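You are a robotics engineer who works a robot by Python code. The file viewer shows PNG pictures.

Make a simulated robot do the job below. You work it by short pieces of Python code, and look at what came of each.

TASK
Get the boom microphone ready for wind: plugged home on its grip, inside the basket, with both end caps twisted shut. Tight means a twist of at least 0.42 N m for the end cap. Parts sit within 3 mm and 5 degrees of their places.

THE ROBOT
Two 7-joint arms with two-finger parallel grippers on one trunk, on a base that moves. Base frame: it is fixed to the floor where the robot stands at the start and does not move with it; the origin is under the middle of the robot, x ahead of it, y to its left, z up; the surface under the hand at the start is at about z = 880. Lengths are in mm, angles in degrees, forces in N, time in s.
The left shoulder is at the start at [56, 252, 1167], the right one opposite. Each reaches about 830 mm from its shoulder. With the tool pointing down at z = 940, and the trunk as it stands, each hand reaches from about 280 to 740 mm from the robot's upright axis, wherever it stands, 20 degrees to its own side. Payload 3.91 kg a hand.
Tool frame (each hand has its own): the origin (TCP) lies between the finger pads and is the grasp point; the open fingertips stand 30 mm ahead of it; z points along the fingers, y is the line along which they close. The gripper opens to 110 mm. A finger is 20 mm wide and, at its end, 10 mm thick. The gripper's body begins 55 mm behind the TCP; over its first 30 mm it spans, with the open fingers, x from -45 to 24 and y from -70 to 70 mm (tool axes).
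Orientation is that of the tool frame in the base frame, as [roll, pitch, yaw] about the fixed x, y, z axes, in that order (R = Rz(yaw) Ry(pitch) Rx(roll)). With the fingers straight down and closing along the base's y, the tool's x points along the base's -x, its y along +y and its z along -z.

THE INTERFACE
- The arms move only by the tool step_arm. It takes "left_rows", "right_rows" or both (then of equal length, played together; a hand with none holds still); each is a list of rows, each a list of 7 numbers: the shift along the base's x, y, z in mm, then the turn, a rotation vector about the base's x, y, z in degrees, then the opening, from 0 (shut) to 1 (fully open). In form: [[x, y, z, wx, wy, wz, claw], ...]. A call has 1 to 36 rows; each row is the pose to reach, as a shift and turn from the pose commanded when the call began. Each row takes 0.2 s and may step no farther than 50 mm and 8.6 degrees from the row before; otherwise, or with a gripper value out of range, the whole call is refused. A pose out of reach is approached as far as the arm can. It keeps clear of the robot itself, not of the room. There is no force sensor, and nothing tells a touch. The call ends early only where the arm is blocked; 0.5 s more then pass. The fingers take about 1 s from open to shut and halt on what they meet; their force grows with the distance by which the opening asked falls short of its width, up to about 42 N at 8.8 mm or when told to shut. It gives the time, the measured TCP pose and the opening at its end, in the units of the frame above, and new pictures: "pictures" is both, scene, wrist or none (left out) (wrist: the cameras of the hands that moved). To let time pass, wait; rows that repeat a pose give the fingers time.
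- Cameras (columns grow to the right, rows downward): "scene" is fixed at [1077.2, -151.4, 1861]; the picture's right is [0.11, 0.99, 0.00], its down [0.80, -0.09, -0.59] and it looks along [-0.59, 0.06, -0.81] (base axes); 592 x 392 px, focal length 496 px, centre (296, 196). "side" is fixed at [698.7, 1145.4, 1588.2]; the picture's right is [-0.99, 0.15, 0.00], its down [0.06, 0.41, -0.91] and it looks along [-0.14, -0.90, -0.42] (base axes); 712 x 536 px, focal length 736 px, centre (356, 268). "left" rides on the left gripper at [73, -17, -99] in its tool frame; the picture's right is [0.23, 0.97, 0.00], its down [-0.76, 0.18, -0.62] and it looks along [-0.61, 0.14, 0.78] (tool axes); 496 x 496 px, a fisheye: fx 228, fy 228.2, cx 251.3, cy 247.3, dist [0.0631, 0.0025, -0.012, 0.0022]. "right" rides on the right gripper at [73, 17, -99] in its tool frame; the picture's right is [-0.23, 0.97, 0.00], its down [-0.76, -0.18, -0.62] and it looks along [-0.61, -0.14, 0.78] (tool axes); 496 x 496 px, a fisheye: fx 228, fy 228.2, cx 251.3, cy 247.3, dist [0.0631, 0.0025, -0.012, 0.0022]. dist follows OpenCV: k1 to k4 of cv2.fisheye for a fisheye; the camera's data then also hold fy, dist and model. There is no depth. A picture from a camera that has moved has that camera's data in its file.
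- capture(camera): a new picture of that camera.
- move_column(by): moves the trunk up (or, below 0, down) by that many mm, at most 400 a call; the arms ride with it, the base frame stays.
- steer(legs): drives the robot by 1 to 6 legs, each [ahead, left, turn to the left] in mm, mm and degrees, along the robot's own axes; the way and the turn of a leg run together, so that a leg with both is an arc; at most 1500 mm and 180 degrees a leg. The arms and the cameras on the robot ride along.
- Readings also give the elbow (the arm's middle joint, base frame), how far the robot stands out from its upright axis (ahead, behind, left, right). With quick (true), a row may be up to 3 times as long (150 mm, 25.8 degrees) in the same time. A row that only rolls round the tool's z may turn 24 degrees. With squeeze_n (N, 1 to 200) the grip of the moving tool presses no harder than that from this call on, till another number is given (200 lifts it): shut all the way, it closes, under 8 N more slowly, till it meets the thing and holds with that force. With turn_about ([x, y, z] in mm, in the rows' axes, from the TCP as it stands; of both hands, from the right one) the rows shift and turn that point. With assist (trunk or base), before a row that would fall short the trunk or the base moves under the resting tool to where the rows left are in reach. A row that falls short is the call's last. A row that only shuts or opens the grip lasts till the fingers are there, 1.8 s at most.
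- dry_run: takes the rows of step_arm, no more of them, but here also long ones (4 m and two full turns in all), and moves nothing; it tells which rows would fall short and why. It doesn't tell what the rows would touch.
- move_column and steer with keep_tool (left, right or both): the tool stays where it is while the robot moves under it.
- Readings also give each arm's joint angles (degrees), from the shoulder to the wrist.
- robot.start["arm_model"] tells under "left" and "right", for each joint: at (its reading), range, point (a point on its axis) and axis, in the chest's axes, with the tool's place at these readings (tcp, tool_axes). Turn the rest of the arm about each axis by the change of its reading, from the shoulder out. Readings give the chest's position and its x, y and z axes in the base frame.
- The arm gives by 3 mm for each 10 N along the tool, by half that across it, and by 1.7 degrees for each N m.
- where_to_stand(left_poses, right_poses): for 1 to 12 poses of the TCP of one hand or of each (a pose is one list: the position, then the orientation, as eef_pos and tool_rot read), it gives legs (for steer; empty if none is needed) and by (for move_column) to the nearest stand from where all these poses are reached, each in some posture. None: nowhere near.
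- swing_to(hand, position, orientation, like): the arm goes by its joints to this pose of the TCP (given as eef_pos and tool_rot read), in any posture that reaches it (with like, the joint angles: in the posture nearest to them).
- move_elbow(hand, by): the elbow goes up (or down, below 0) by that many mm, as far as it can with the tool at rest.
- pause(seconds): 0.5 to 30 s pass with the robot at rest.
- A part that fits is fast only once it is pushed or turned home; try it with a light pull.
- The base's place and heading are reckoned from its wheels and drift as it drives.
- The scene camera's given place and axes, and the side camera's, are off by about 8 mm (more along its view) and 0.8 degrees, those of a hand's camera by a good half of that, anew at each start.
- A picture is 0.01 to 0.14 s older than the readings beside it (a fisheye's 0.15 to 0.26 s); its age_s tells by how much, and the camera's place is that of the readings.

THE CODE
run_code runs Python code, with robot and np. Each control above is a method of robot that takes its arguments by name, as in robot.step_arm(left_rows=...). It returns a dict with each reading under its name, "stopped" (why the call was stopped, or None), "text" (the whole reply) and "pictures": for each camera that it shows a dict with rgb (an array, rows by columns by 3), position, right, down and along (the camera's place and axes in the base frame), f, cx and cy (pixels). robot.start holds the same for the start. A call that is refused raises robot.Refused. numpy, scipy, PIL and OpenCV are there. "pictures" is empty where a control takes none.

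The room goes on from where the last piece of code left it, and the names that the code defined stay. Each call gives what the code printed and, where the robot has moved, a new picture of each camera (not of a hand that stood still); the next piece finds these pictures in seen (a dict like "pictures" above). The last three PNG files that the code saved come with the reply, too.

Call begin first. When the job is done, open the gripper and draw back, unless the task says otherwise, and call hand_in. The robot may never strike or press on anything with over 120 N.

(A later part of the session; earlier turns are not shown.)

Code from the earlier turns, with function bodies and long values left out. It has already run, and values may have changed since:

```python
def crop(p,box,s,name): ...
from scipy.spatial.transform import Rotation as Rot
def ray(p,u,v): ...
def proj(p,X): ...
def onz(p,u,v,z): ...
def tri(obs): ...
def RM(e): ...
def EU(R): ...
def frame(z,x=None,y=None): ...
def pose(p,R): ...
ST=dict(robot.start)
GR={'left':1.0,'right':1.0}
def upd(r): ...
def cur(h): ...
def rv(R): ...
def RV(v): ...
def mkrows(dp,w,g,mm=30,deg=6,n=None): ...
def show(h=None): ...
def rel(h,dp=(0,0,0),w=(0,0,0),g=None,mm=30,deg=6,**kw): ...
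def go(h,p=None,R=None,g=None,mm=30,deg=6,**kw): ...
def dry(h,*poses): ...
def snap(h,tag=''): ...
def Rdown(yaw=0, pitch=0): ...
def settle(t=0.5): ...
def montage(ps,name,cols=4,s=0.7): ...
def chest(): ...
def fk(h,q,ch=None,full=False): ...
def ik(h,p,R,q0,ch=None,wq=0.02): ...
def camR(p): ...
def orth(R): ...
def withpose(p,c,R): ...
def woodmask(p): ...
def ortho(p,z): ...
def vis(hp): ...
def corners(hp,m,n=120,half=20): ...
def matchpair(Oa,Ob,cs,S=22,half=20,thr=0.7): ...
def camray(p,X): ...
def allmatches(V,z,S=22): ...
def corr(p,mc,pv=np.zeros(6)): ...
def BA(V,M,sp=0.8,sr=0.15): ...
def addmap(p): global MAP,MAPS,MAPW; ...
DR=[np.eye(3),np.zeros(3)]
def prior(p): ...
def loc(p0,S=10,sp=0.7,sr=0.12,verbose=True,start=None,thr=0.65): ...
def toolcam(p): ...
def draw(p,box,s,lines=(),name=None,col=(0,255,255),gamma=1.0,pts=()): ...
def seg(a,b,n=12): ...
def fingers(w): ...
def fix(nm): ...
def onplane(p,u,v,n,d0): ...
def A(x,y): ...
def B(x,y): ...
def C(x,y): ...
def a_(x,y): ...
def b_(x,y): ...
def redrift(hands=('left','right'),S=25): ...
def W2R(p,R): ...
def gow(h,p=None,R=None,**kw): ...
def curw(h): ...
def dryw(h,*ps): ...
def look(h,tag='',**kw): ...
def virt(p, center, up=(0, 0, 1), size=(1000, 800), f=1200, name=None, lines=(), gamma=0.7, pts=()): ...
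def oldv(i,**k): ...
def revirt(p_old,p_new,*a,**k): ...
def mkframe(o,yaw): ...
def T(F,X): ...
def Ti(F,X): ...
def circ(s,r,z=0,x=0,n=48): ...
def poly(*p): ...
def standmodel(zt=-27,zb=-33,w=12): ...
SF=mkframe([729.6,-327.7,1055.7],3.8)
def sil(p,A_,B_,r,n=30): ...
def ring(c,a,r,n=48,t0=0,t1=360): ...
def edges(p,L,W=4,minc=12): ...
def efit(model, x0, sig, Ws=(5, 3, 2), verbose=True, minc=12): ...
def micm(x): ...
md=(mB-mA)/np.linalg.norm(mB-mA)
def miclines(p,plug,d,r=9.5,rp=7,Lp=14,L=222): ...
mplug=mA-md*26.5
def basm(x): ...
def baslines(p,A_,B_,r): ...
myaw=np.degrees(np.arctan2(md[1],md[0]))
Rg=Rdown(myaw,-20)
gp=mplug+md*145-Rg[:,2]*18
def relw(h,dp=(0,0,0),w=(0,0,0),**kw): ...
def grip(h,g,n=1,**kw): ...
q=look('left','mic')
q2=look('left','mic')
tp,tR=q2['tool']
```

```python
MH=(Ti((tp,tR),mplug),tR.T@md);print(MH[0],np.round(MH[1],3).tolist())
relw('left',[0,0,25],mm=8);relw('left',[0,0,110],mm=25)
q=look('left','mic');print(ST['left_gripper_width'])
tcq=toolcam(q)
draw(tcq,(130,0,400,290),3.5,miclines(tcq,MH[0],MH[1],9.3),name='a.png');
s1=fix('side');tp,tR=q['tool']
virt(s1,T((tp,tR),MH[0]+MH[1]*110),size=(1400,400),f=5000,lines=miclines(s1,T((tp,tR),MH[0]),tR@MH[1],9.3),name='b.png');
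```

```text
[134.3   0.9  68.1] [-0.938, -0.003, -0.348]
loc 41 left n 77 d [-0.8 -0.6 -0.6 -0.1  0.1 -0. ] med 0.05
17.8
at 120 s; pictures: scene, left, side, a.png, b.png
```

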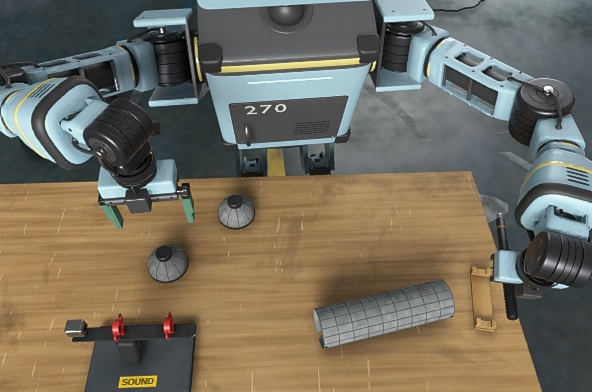

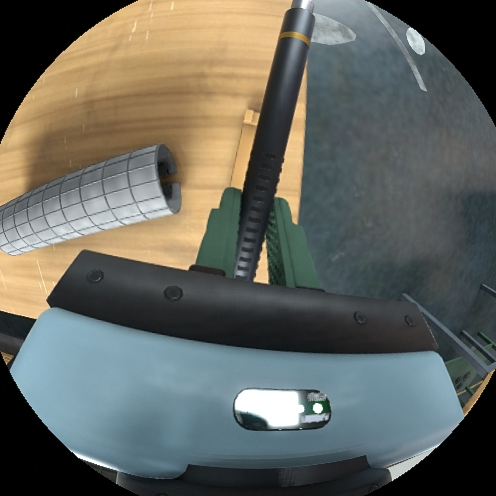

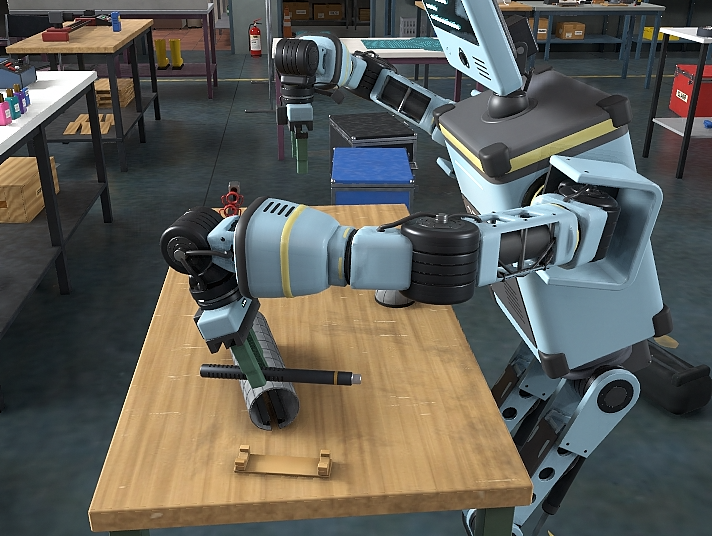

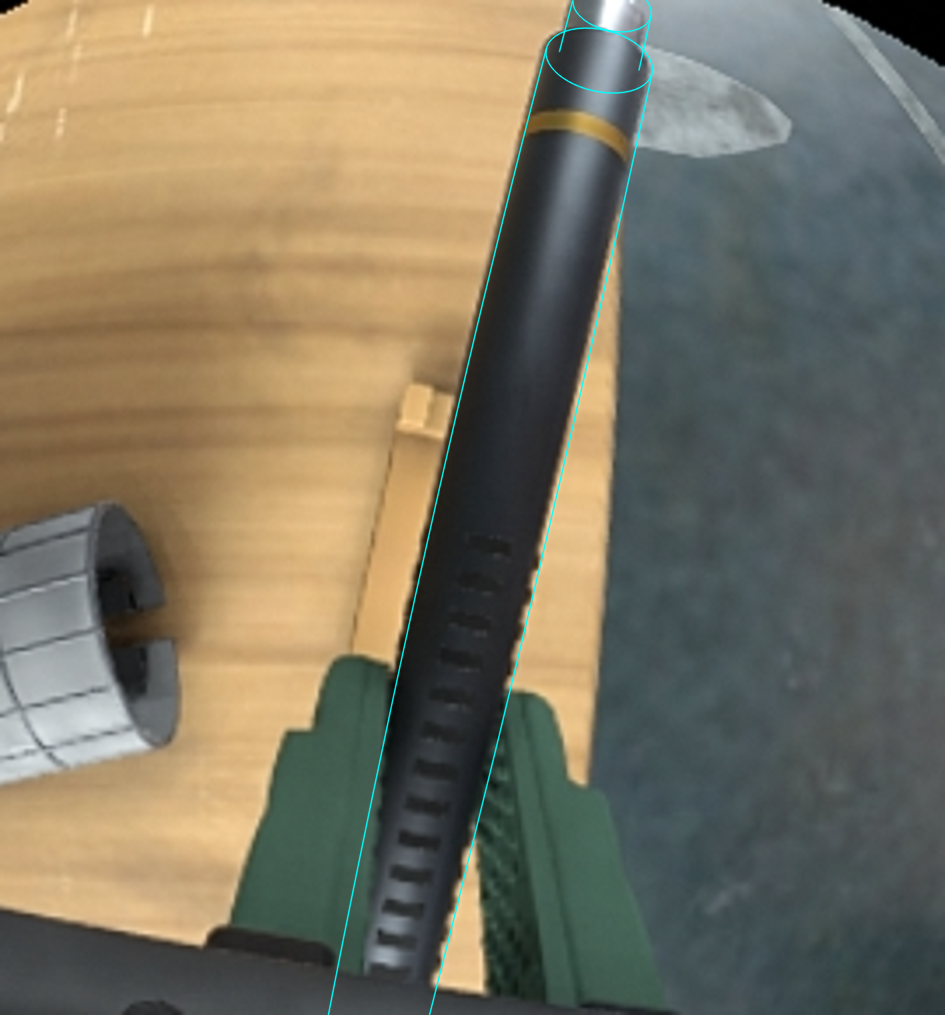

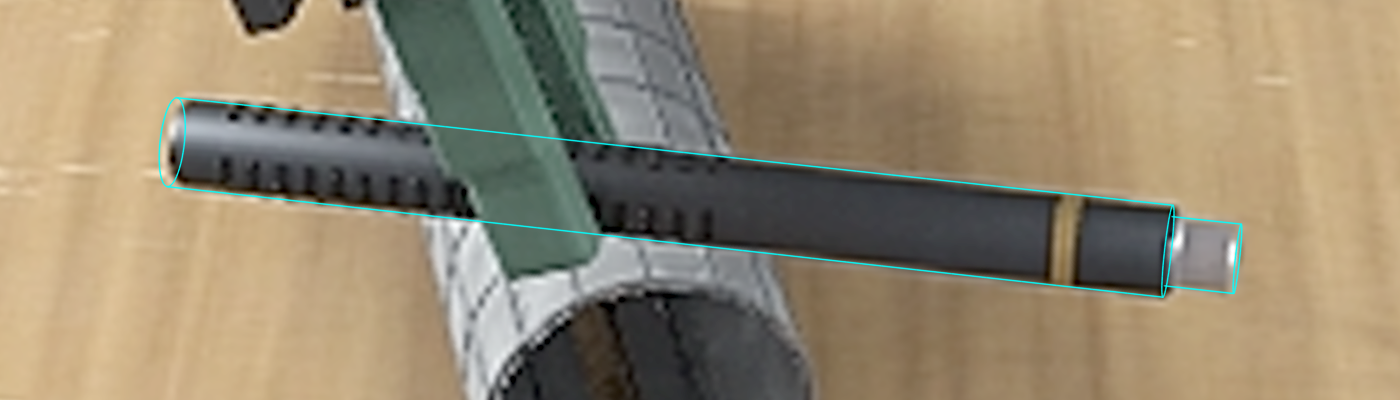

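```python
show()
def micpose(s_plug,dx=0,dz=0):
    a=SF[1][:,1]
    R=Rdown(90-3.8,-20); d=R@MH[1]
    R=Rot.align_vectors([a],[d])[0].as_matrix()@R
    return T(SF,[dx,s_plug,dz])-R@MH[0],R
c0,Rc=chest()
for by in(-300,-350,-400):
  for bx in(0,30):
    ch=(np.array([c0[0]+bx,by,c0[2]]),Rc);q0=ST['left_joint angles']
    q0=np.array([115,20,-85,60,95,-90,140])
    for s_ in(30,-120):
        p,R=micpose(s_);q,e=ik('left',p,R,q0,ch);print(by,bx,s_,q,round(e,2))
```

```text
left [ 706.2  274.7 1056.1] [180.  -20.2 166. ] w 17.8 q [ 120.    39.   -99.6   62.4  101.4 -109.9    9.9] elb [ 473.9  354.3 1229.1]
right [ 581.2 -345.  1178.4] [ 179.8   -0.1 -179.9] w 109.9 q [ 135.5   52.3  -90.1  108.1  111.  -103.4   57.8] elb [ 399.9 -583.4 1287.9]
-300 0 30 [110.7  31.2 -78.8  73.  102.5 -87.8 129.4] 0.0
-300 0 -120 [111.7  12.6 -80.   65.8  99.7 -84.  140.2] 0.0
-300 30 30 [110.4  35.5 -78.9  82.6 102.9 -86.5 134.6] 0.01
-300 30 -120 [111.4  16.3 -80.2  75.9  99.4 -82.9 146.5] 0.0
-350 0 30 [110.5  36.6 -78.5  73.3 103.4 -89.3 124.7] 0.0
-350 0 -120 [111.3  19.9 -79.6  71.1 100.6 -84.9 138.3] 0.0
-350 30 30 [110.2  41.2 -78.6  82.9 104.  -88.  129.5] 0.01
-350 30 -120 [111.   23.7 -79.8  80.7 100.5 -83.7 144.1] 0.0
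-400 0 30 [110.5  41.2 -78.3  72.  104.2 -91.2 119.1] 0.0
-400 0 -120 [110.9  26.6 -79.2  74.5 101.6 -86.  135.2] 0.0
-400 30 30 [110.1  46.1 -78.4  81.7 105.  -89.8 123.7] 0.01
-400 30 -120 [110.7  30.5 -79.3  83.9 101.7 -84.8 140.6] 0.01
at 120 s; pictures: none, as the robot has not moved
```

```python
p_,R_=micpose(60)
print(dryw('left',([660,220,1130],R_)))
gow('left',[660,220,1130],R_,mm=30,deg=6)
r=upd(robot.steer(legs=[[10,-265,0]]));print(ST['robot x, y, heading']);settle();redrift();show()
print(dryw('left',(p_+[0,0,30],R_),(p_,R_),micpose(-120)))
```

```text
every row is in reach
[154.2, -346.7, -0.7]
loc 42 left n 153 d [-3.7  5.1 -0.7 -0.  -0.3  0.2] med 0.1
loc 43 right n 102 d [-1.2  4.8 -0.8  0.1 -0.   0. ] med 0.07
DR [0.0, 0.0, 0.55] [-6.6  3.7  0. ] at stand [-3.3 10.7  0. ]
left [ 674.8  -46.7 1131.4] [179.7 -20.4 -94.5] w 17.8 q [131.1  55.6 -99.2  88.9 119.1 -88.  120.1] elb [ 411.6  159.3 1262.1]
right [ 589.9 -607.9 1176.9] [179.9  -0.1 180. ] w 109.9 q [ 134.7   52.3  -89.1  108.1  110.7 -103.9   58. ] elb [ 406.3 -843.8 1285.6]
every row is in reach
at 127 s; pictures: scene, right, left, side
```

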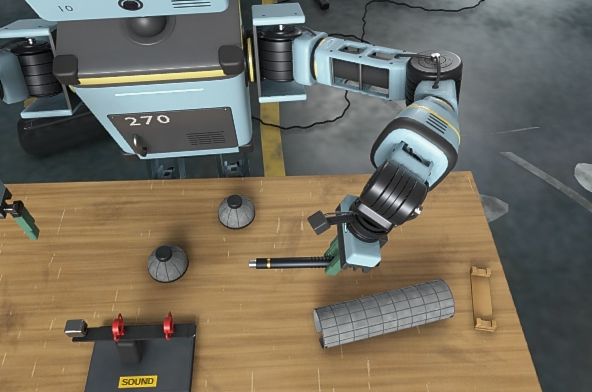

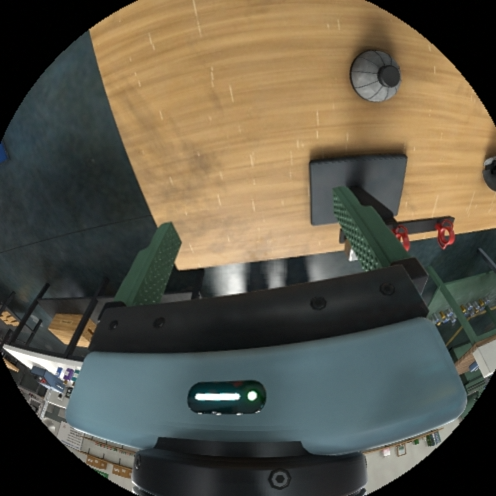

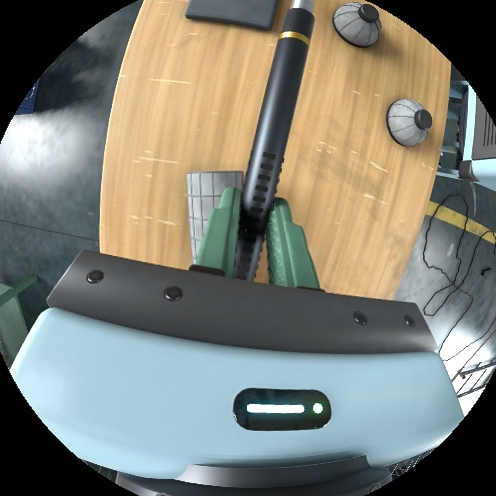

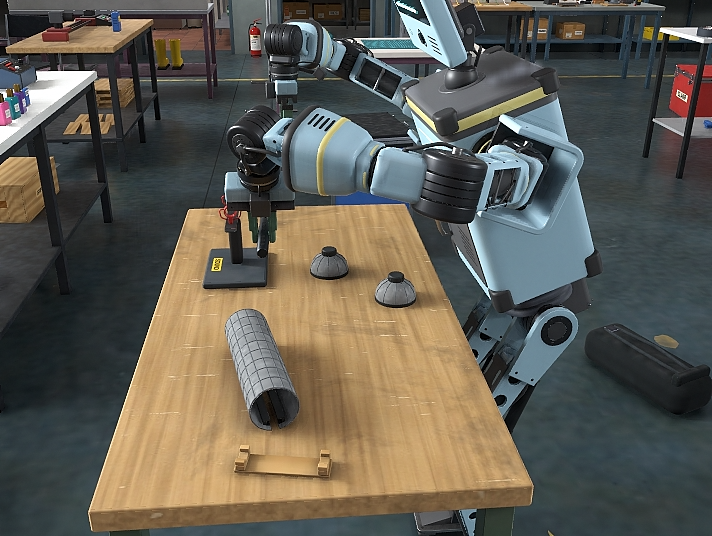

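```python
gow('right',[600,-450,1130],Rdown(-4,40),mm=40,deg=8);gow('right',[642,-358,1078],Rdown(-4,58),mm=30)
p_,R_=micpose(60);gow('left',p_+[0,0,25],R_,mm=25);gow('left',*micpose(25),mm=15)
def standmodel(zt=-27.4,zb=-33.2,w=11.8):
    L=[]
    for s in(0,-85.6): L+=[circ(s+5,13.7),circ(s-5,13.7)]
    for z,zz in((zt,zt-2),(zb,zb+2)): L.append(poly([-w,-172,z],[-w,27.5,z],[-8,39.5,zz],[8,39.5,zz],[w,27.5,z],[w,-172,z],[-w,-172,z]))
    L.append(circ(-141,8));L.append(poly([-12,-141,12],[12,-141,12],[12,-141,-12],[-12,-141,-12],[-12,-141,12],[-12,-170,12],[12,-170,12],[12,-141,12]))
    return L
SM=[T(SF,l) for l in standmodel()]
def micstate(q):
    tp,tR=q['tool'];pl=T((tp,tR),MH[0]);d=tR@MH[1]
    print('plug',Ti(SF,pl),'at 145',Ti(SF,pl+145*d)); return pl,d
def viewmic(c=(0,0,0),f=1300):
    ql=look('left','mic');qr=loc(snap('right','mic'));pl,d=micstate(ql)
    Y=(255,255,0)
    virt(qr,T(SF,c),size=(1400,500),f=f,lines=SM+[(l,Y) for l in miclines(qr,pl,d,9.3)],name='a.png')
    virt(ql,T(SF,c),up=(-1,0,0),size=(1400,500),f=f,lines=SM+[(l,Y) for l in miclines(ql,pl,d,9.3)],name='b.png')
    return ql,qr
ql,qr=viewmic((0,20,-5))
```

```text
loc 44 left n 142 d [-1.   0.9  0.  -0.1 -0.3  0.1] med 0.13
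loc 45 right n 31 d [-0.2 -1.3 -0.2  0.  -0.1 -0.1] med 0.13
plug [-0.4 24.2  0.4] at 145 [ -0.7 169.2  -0.1]
at 133 s; pictures: scene, right, left, side, a.png, b.png
```

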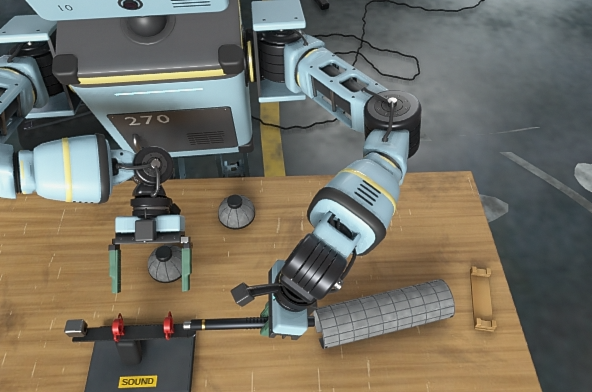

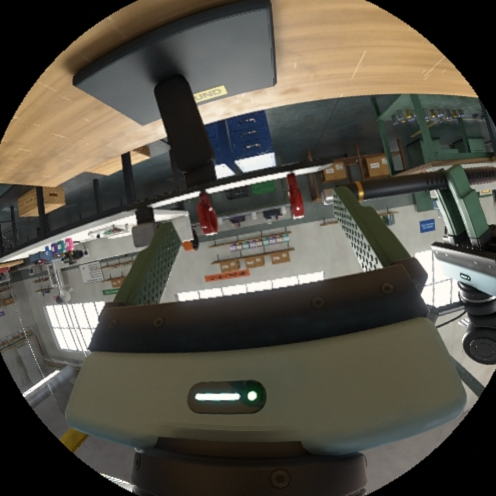

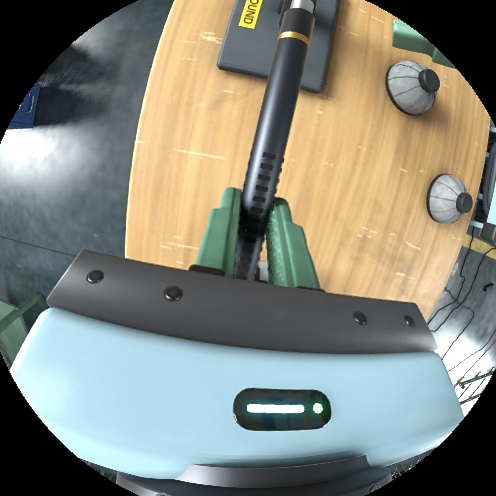

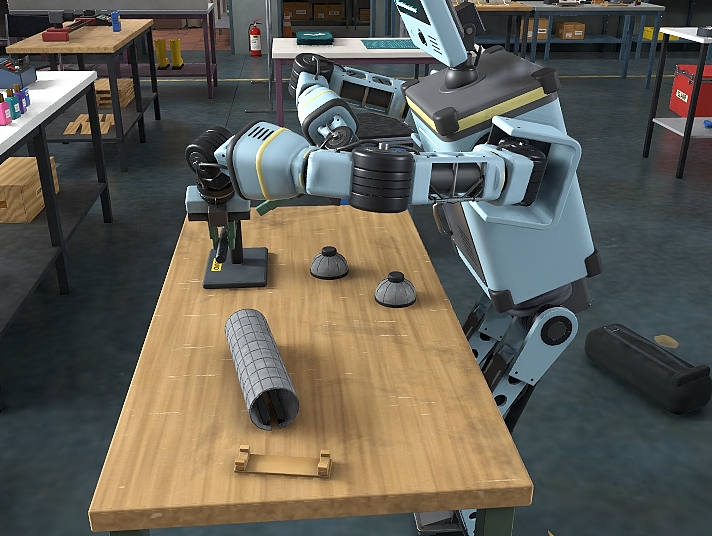

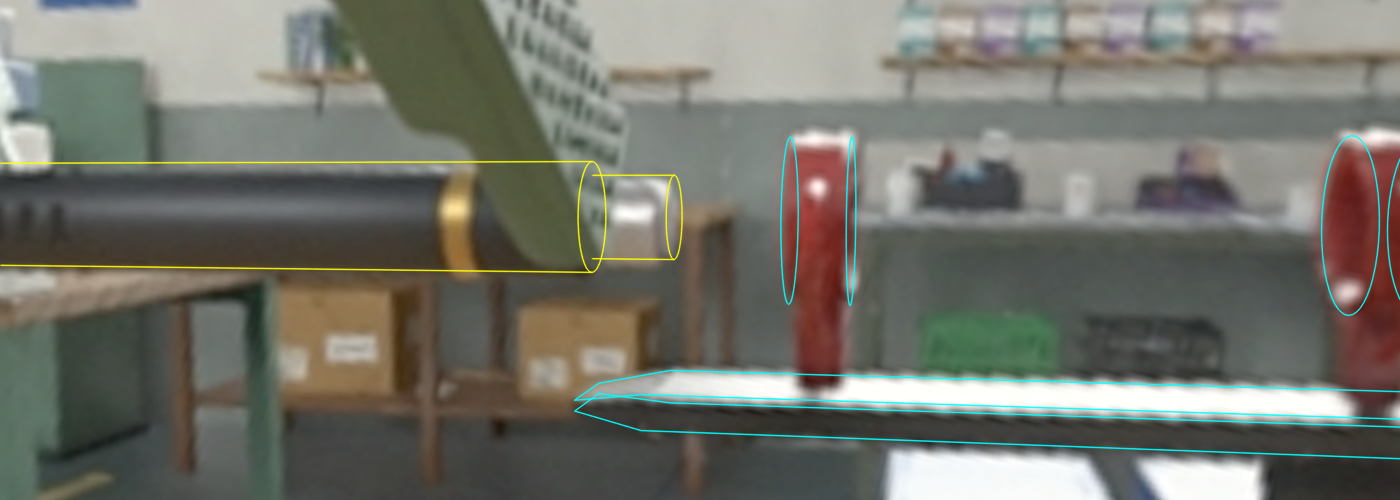

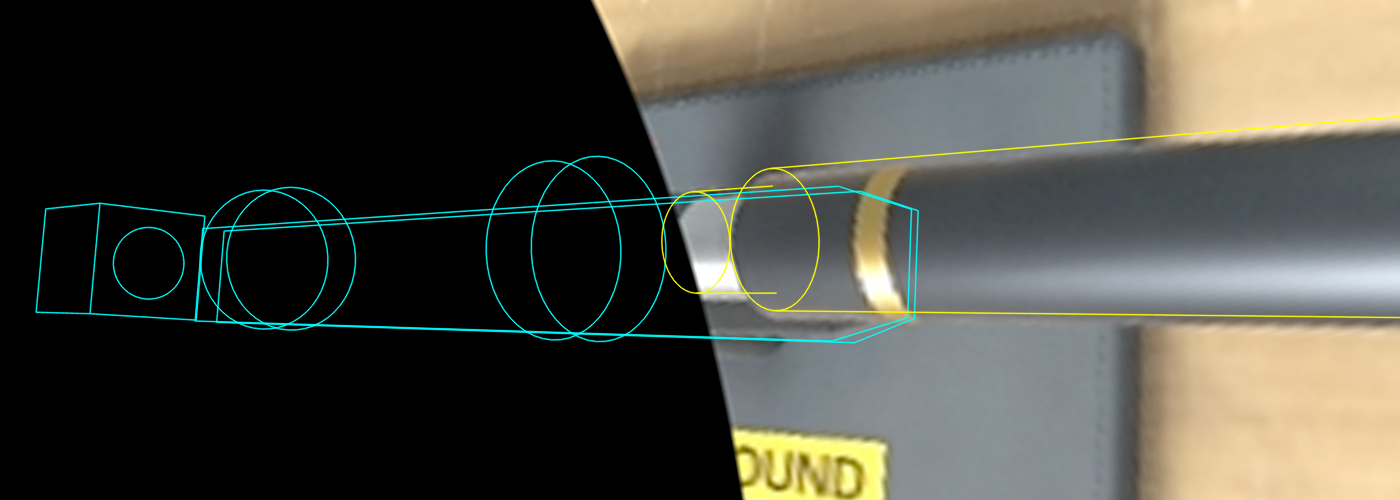

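```python
def fitmic(ql,qr,rng_r,rng_l=(30,105)):
    global MH
    pl,d=micstate(ql);p0=Ti(SF,pl);p1=Ti(SF,pl+145*d)
    def ends(x):
        A_=T(SF,p0+[x[0],0,x[1]]);B_=T(SF,p1+[x[2],0,x[3]]);return A_,(B_-A_)/np.linalg.norm(B_-A_)
    def m(x):
        A_,d=ends(x)
        return [(ql,L) for L in sil(ql,A_+d*rng_l[0],A_+d*rng_l[1],x[4])]+[(qr,L) for a,b in rng_r for L in sil(qr,A_+d*a,A_+d*b,x[4])]
    x=efit(m,[0,0,0,0,9.3],[1.5,1.5,1,1,0.5],Ws=(3,2,2))
    A_,d=ends(x);tp,tR=ql['tool'];MH=(Ti((tp,tR),A_),tR.T@d);micstate(ql)
fitmic(ql,qr,[(40,125)])
def trimmic(q,s_plug,dz=0,gain=1,mm=8):
    tp,tR=q['tool'];pl=T((tp,tR),MH[0]);d=tR@MH[1]
    dR=Rot.align_vectors([SF[1][:,1]],[d])[0].as_matrix();R=dR@tR
    p=T(SF,[0,s_plug,dz])-R@MH[0]
    print('trim',(p-tp)@SF[1],rv(dR))
    return relw('left',p-tp,rv(dR),mm=mm)
trimmic(ql,12)
ql,qr=viewmic((0,20,-5))
```

```text
plug [-0.4 24.2  0.4] at 145 [ -0.7 169.2  -0.1]
efit [0.97, -2.38, 0.63, -0.91, 9.24] n 110 med 0.31
plug [ 0.5 24.2 -2. ] at 145 [ -0.  169.2  -1. ]
trim [  0.1 -12.1   1. ] [-0.4  0.  -0.2]
loc 46 left n 131 d [-0.8  0.7  0.3  0.  -0.3  0.1] med 0.14
loc 47 right n 35 d [-0.4 -1.2 -0.1  0.1 -0.1 -0.1] med 0.16
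plug [ 0.4 11.9 -0.5] at 145 [  1.2 156.9  -0.6]
at 135 s; pictures: scene, left, side, a.png, b.png
```

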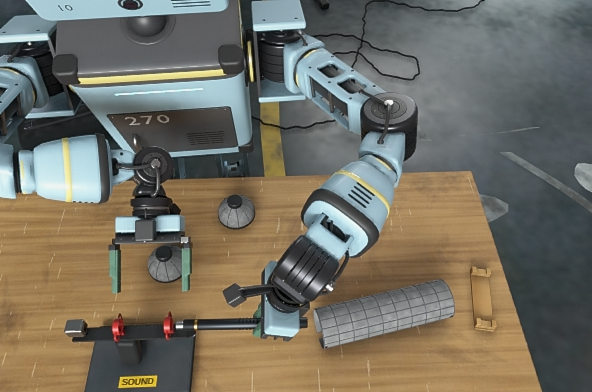

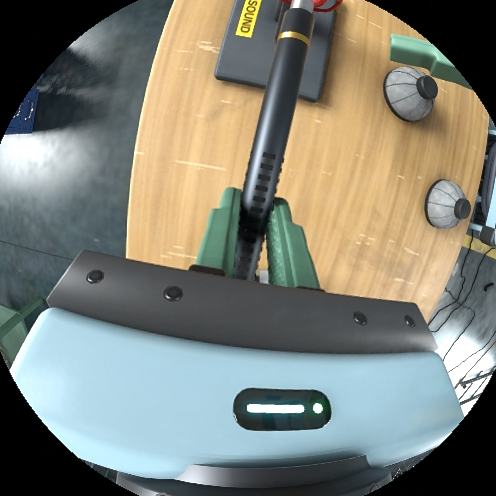

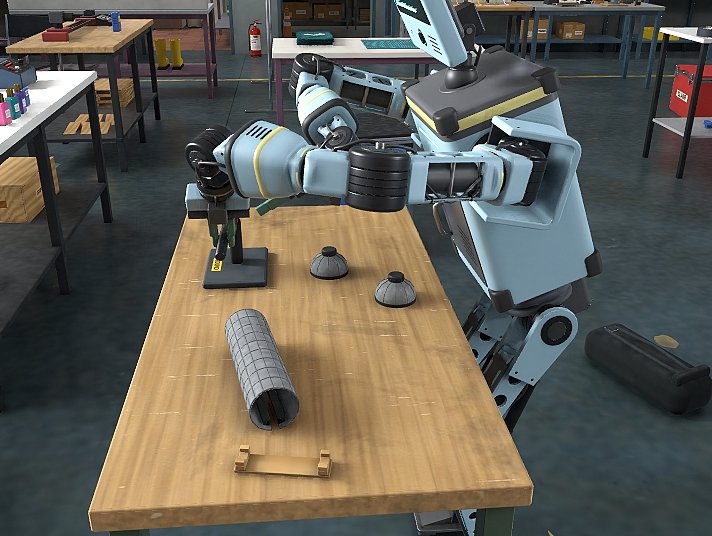

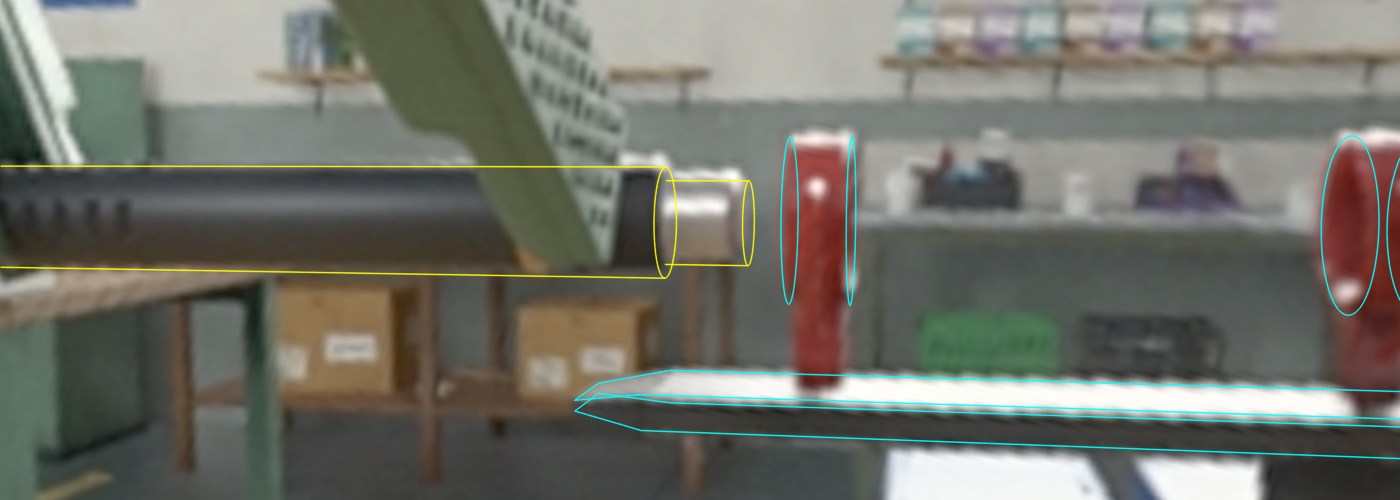

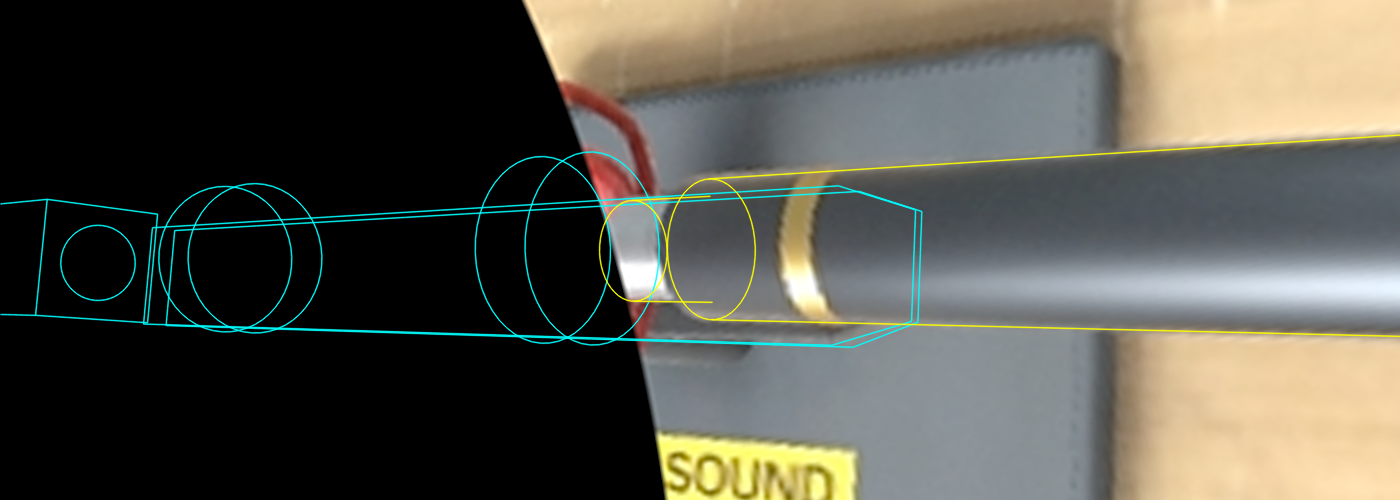

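```python
tp,tR=ql['tool'];pl=T((tp,tR),MH[0]);d=tR@MH[1];A_=pl+[0,0,0.9];B_=pl+145*d+[0,0,0.6];MH=(Ti((tp,tR),A_),tR.T@(B_-A_)/145)
def rels(h,ds,w=(0,0,0),**kw): return relw(h,SF[1]@np.array(ds,float),SF[1]@np.array(w,float),**kw)
rels('left',[-0.4,-36,-0.3],mm=3)
ql,qr=viewmic((0,0,-5))
```

```text
loc 48 left n 134 d [-0.1  1.1  0.4  0.  -0.3  0. ] med 0.11
loc 49 right n 33 d [-0.4 -1.2 -0.2  0.  -0.1 -0.1] med 0.16
plug [ -0.6 -23.2   0.3] at 145 [  0.2 121.8  -0.2]
at 138 s; pictures: scene, left, side, a.png, b.png
```

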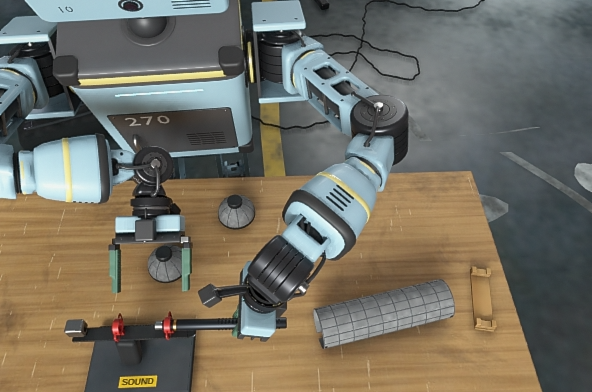

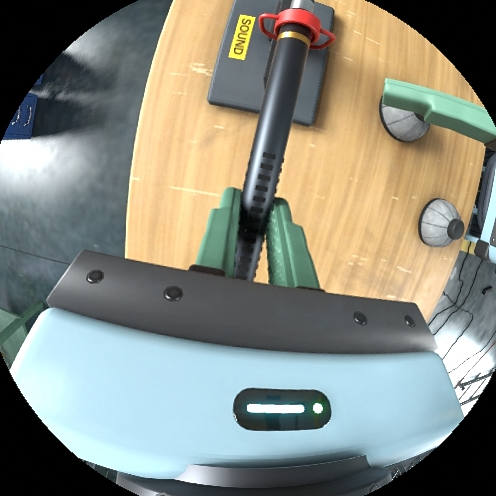

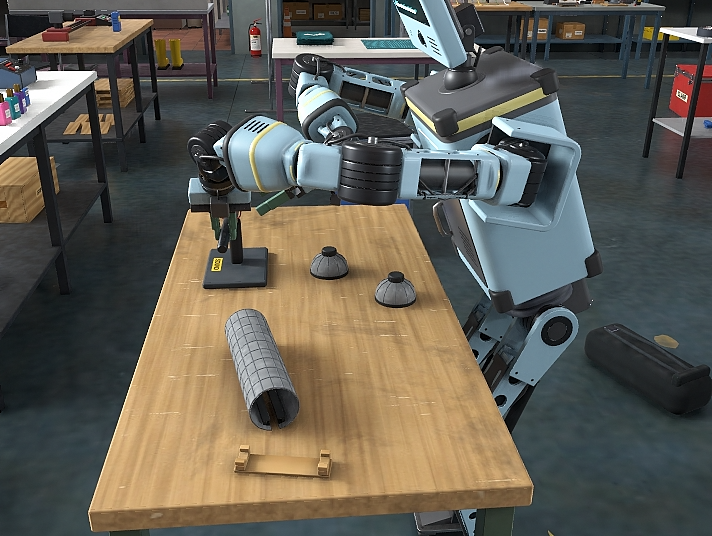

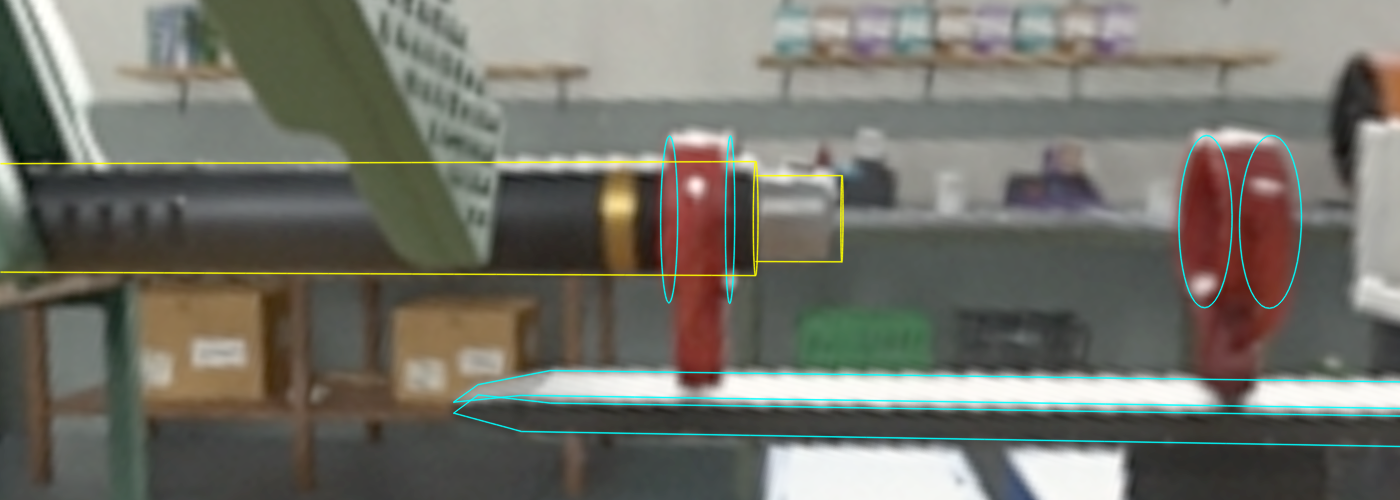

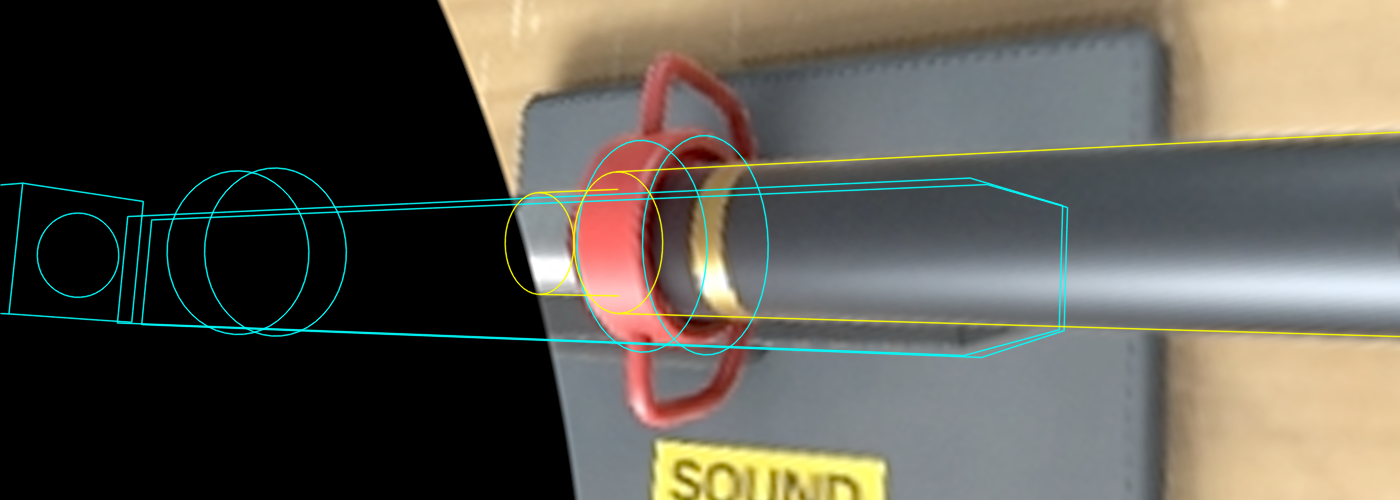

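```python
rels('left',[-0.6,-50,0],mm=5)
gow('right',[632,-392,1078],Rdown(-4,58),mm=20)
ql=look('left','mic');micstate(ql)
rels('left',[0,-36,0],mm=3)
ql,qr=viewmic((0,-50,-5),f=1200)
```

```text
loc 50 left n 116 d [-0.2  0.8  0.8  0.  -0.2 -0.1] med 0.08
plug [ -0.8 -72.5   0.7] at 145 [-0.  72.5  0.6]
loc 51 left n 124 d [ 0.   0.4  0.1  0.  -0.3 -0. ] med 0.07
loc 52 right n 27 d [ 0.  -0.9  0.1  0.  -0.1 -0.1] med 0.1
plug [  -0.8 -108.4    0.3] at 145 [-0.5 36.6  0.6]
at 145 s; pictures: scene, right, left, side, a.png, b.png
```

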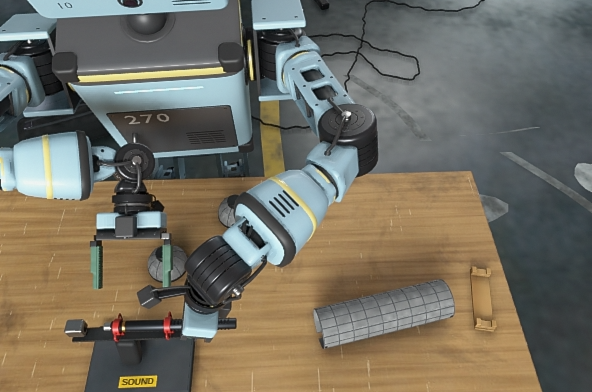

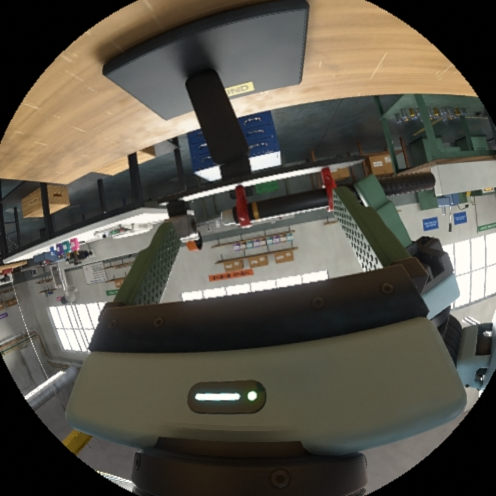

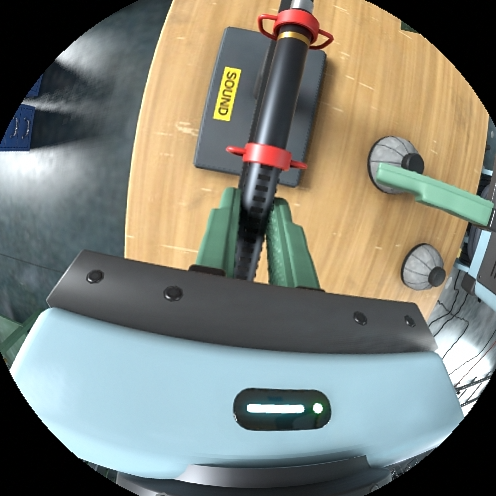

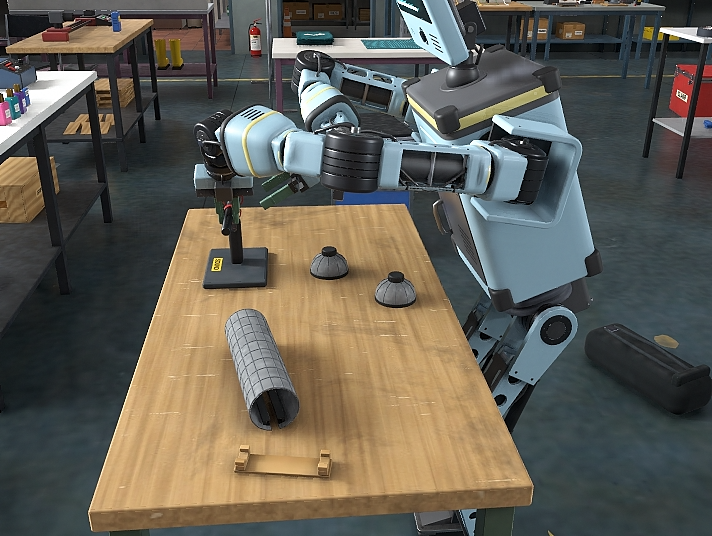

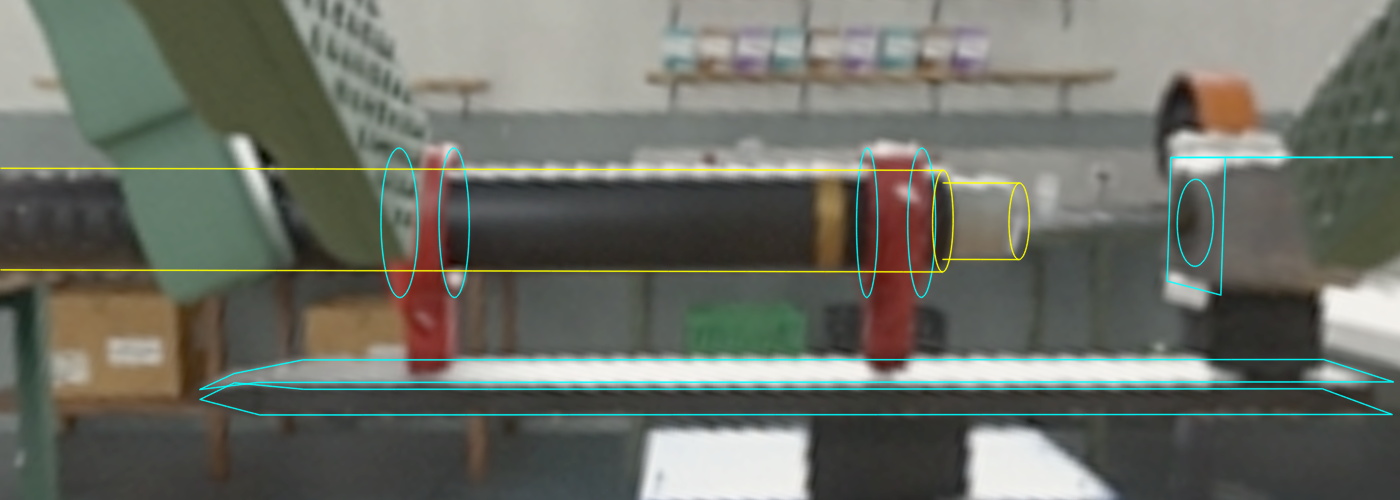

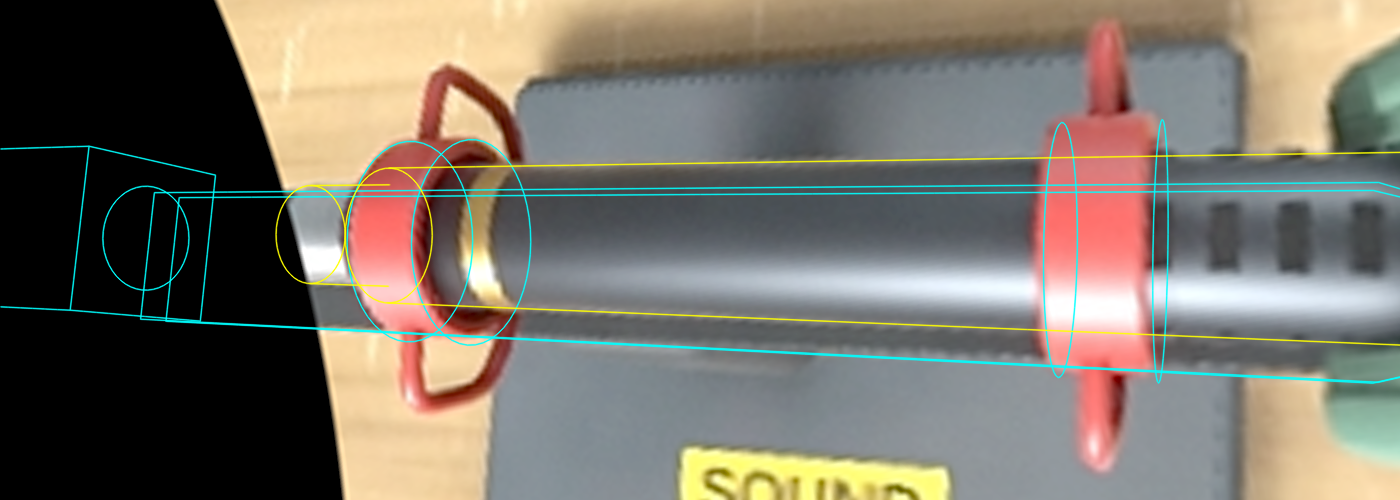

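```python
rels('left',[0,-12,-0.3],mm=3)
ql=look('left','mic');micstate(ql)
print(grip('left',0.32,3))
rels('left',[0,56,0],mm=10)
gow('right',[636,-440,1080],Rdown(-4,58),mm=20)
ql=look('left','mic');qr=loc(snap('right','mic'));micstate(ql)
Y=(255,255,0)
def showmic(s_plug,c=(0,-100,-5),f=1300,dz=0):
    pl=T(SF,[0,s_plug,dz]);d=SF[1][:,1]
    virt(qr,T(SF,c),size=(1400,500),f=f,lines=SM+[(l,Y) for l in miclines(qr,pl,d,9.3)],name='a.png')
showmic(-120.4)
```

```text
loc 53 left n 115 d [ 0.1  1.   1.1  0.1 -0.3 -0. ] med 0.07
plug [  -0.8 -119.8    0.4] at 145 [-0.4 25.2  0.7]
34.7
loc 54 left n 109 d [ 0.1  0.5  0.4  0.  -0.3  0. ] med 0.08
loc 55 right n 23 d [ 0.4 -0.7 -0.1  0.  -0.  -0.1] med 0.06
plug [ -0.7 -65.6  -0.8] at 145 [-0.4 79.4 -0.6]
at 151 s; pictures: scene, right, left, side, a.png
```

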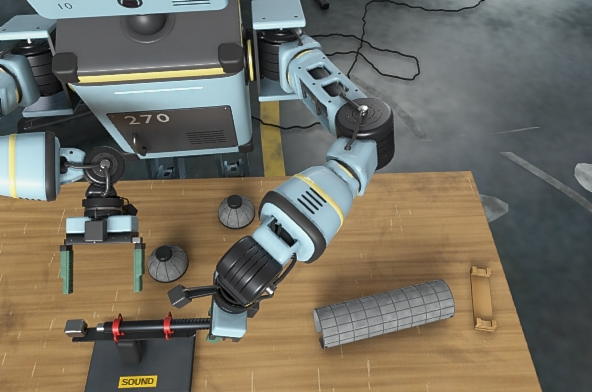

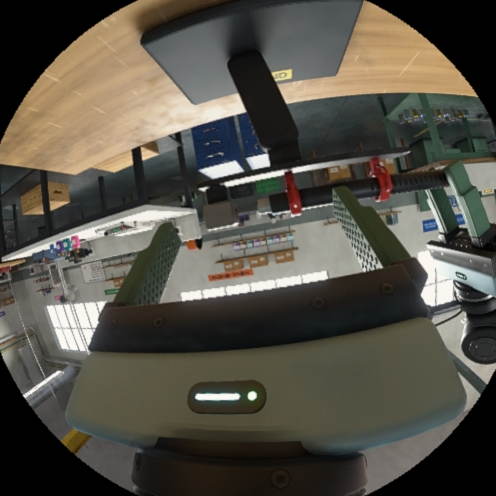

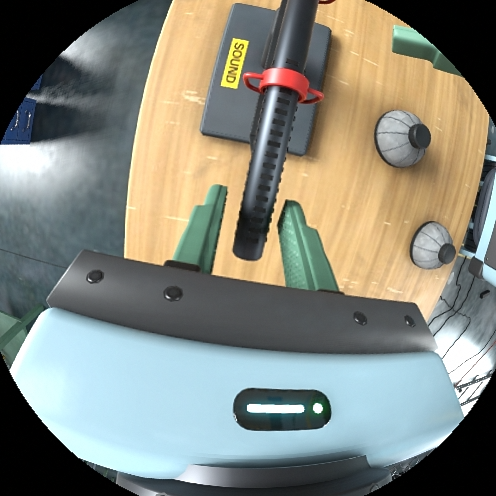

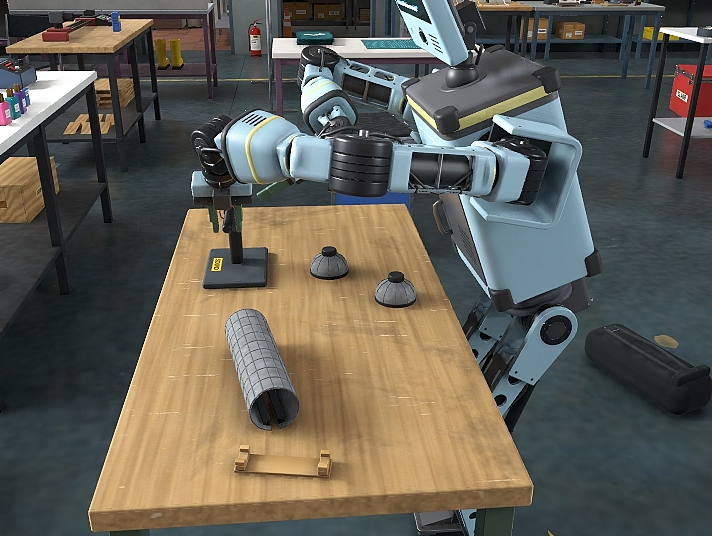

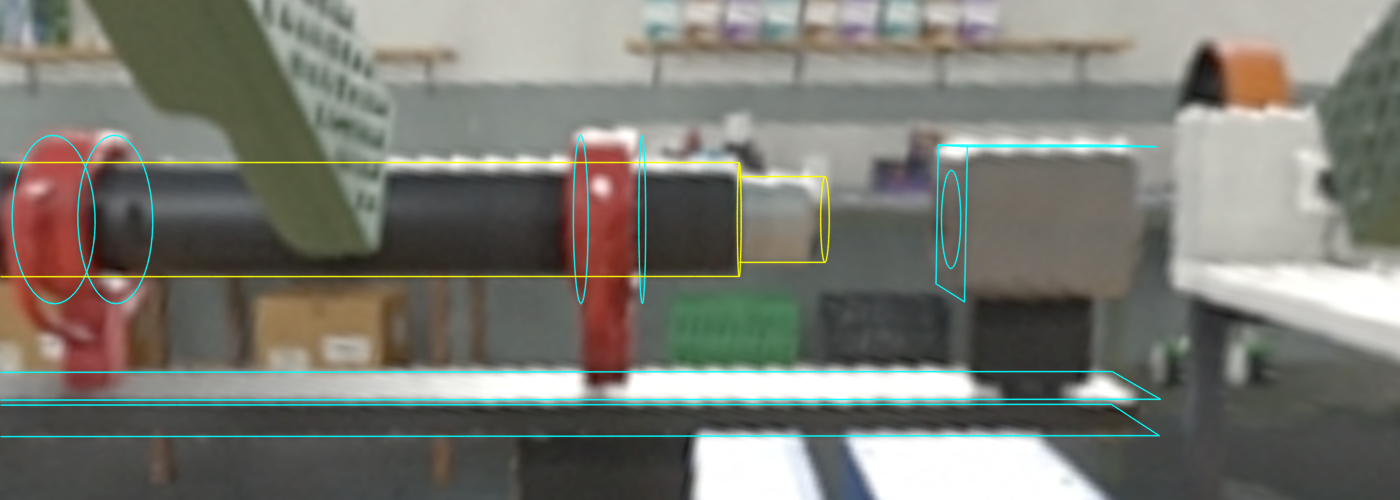

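```python
print(grip('left',0.0,4))
ql=look('left','mic');tp,tR=ql['tool'];MH=(Ti((tp,tR),T(SF,[-0.6,-120,0])),tR.T@SF[1][:,1]);micstate(ql)
rels('left',[0,-16,0.3],mm=3);rels('left',[0,-11,0],mm=1.5)
ql=look('left','mic');qr=loc(snap('right','mic'));pl,d=micstate(ql);showmic(Ti(SF,pl)[1])
```

```text
17.7
loc 56 left n 124 d [ 0.2  0.5  0.4  0.  -0.3  0. ] med 0.08
plug [  -0.6 -120.     0. ] at 145 [-0.6 25.   0. ]
loc 57 left n 111 d [-0.4  0.8  0.8  0.1 -0.3  0. ] med 0.08
loc 58 right n 29 d [-0.1 -0.8  0.2  0.1 -0.1 -0.2] med 0.1
plug [  -0.2 -146.    -0.3] at 145 [-0.4 -1.   0.5]
at 156 s; pictures: scene, left, side, a.png
```

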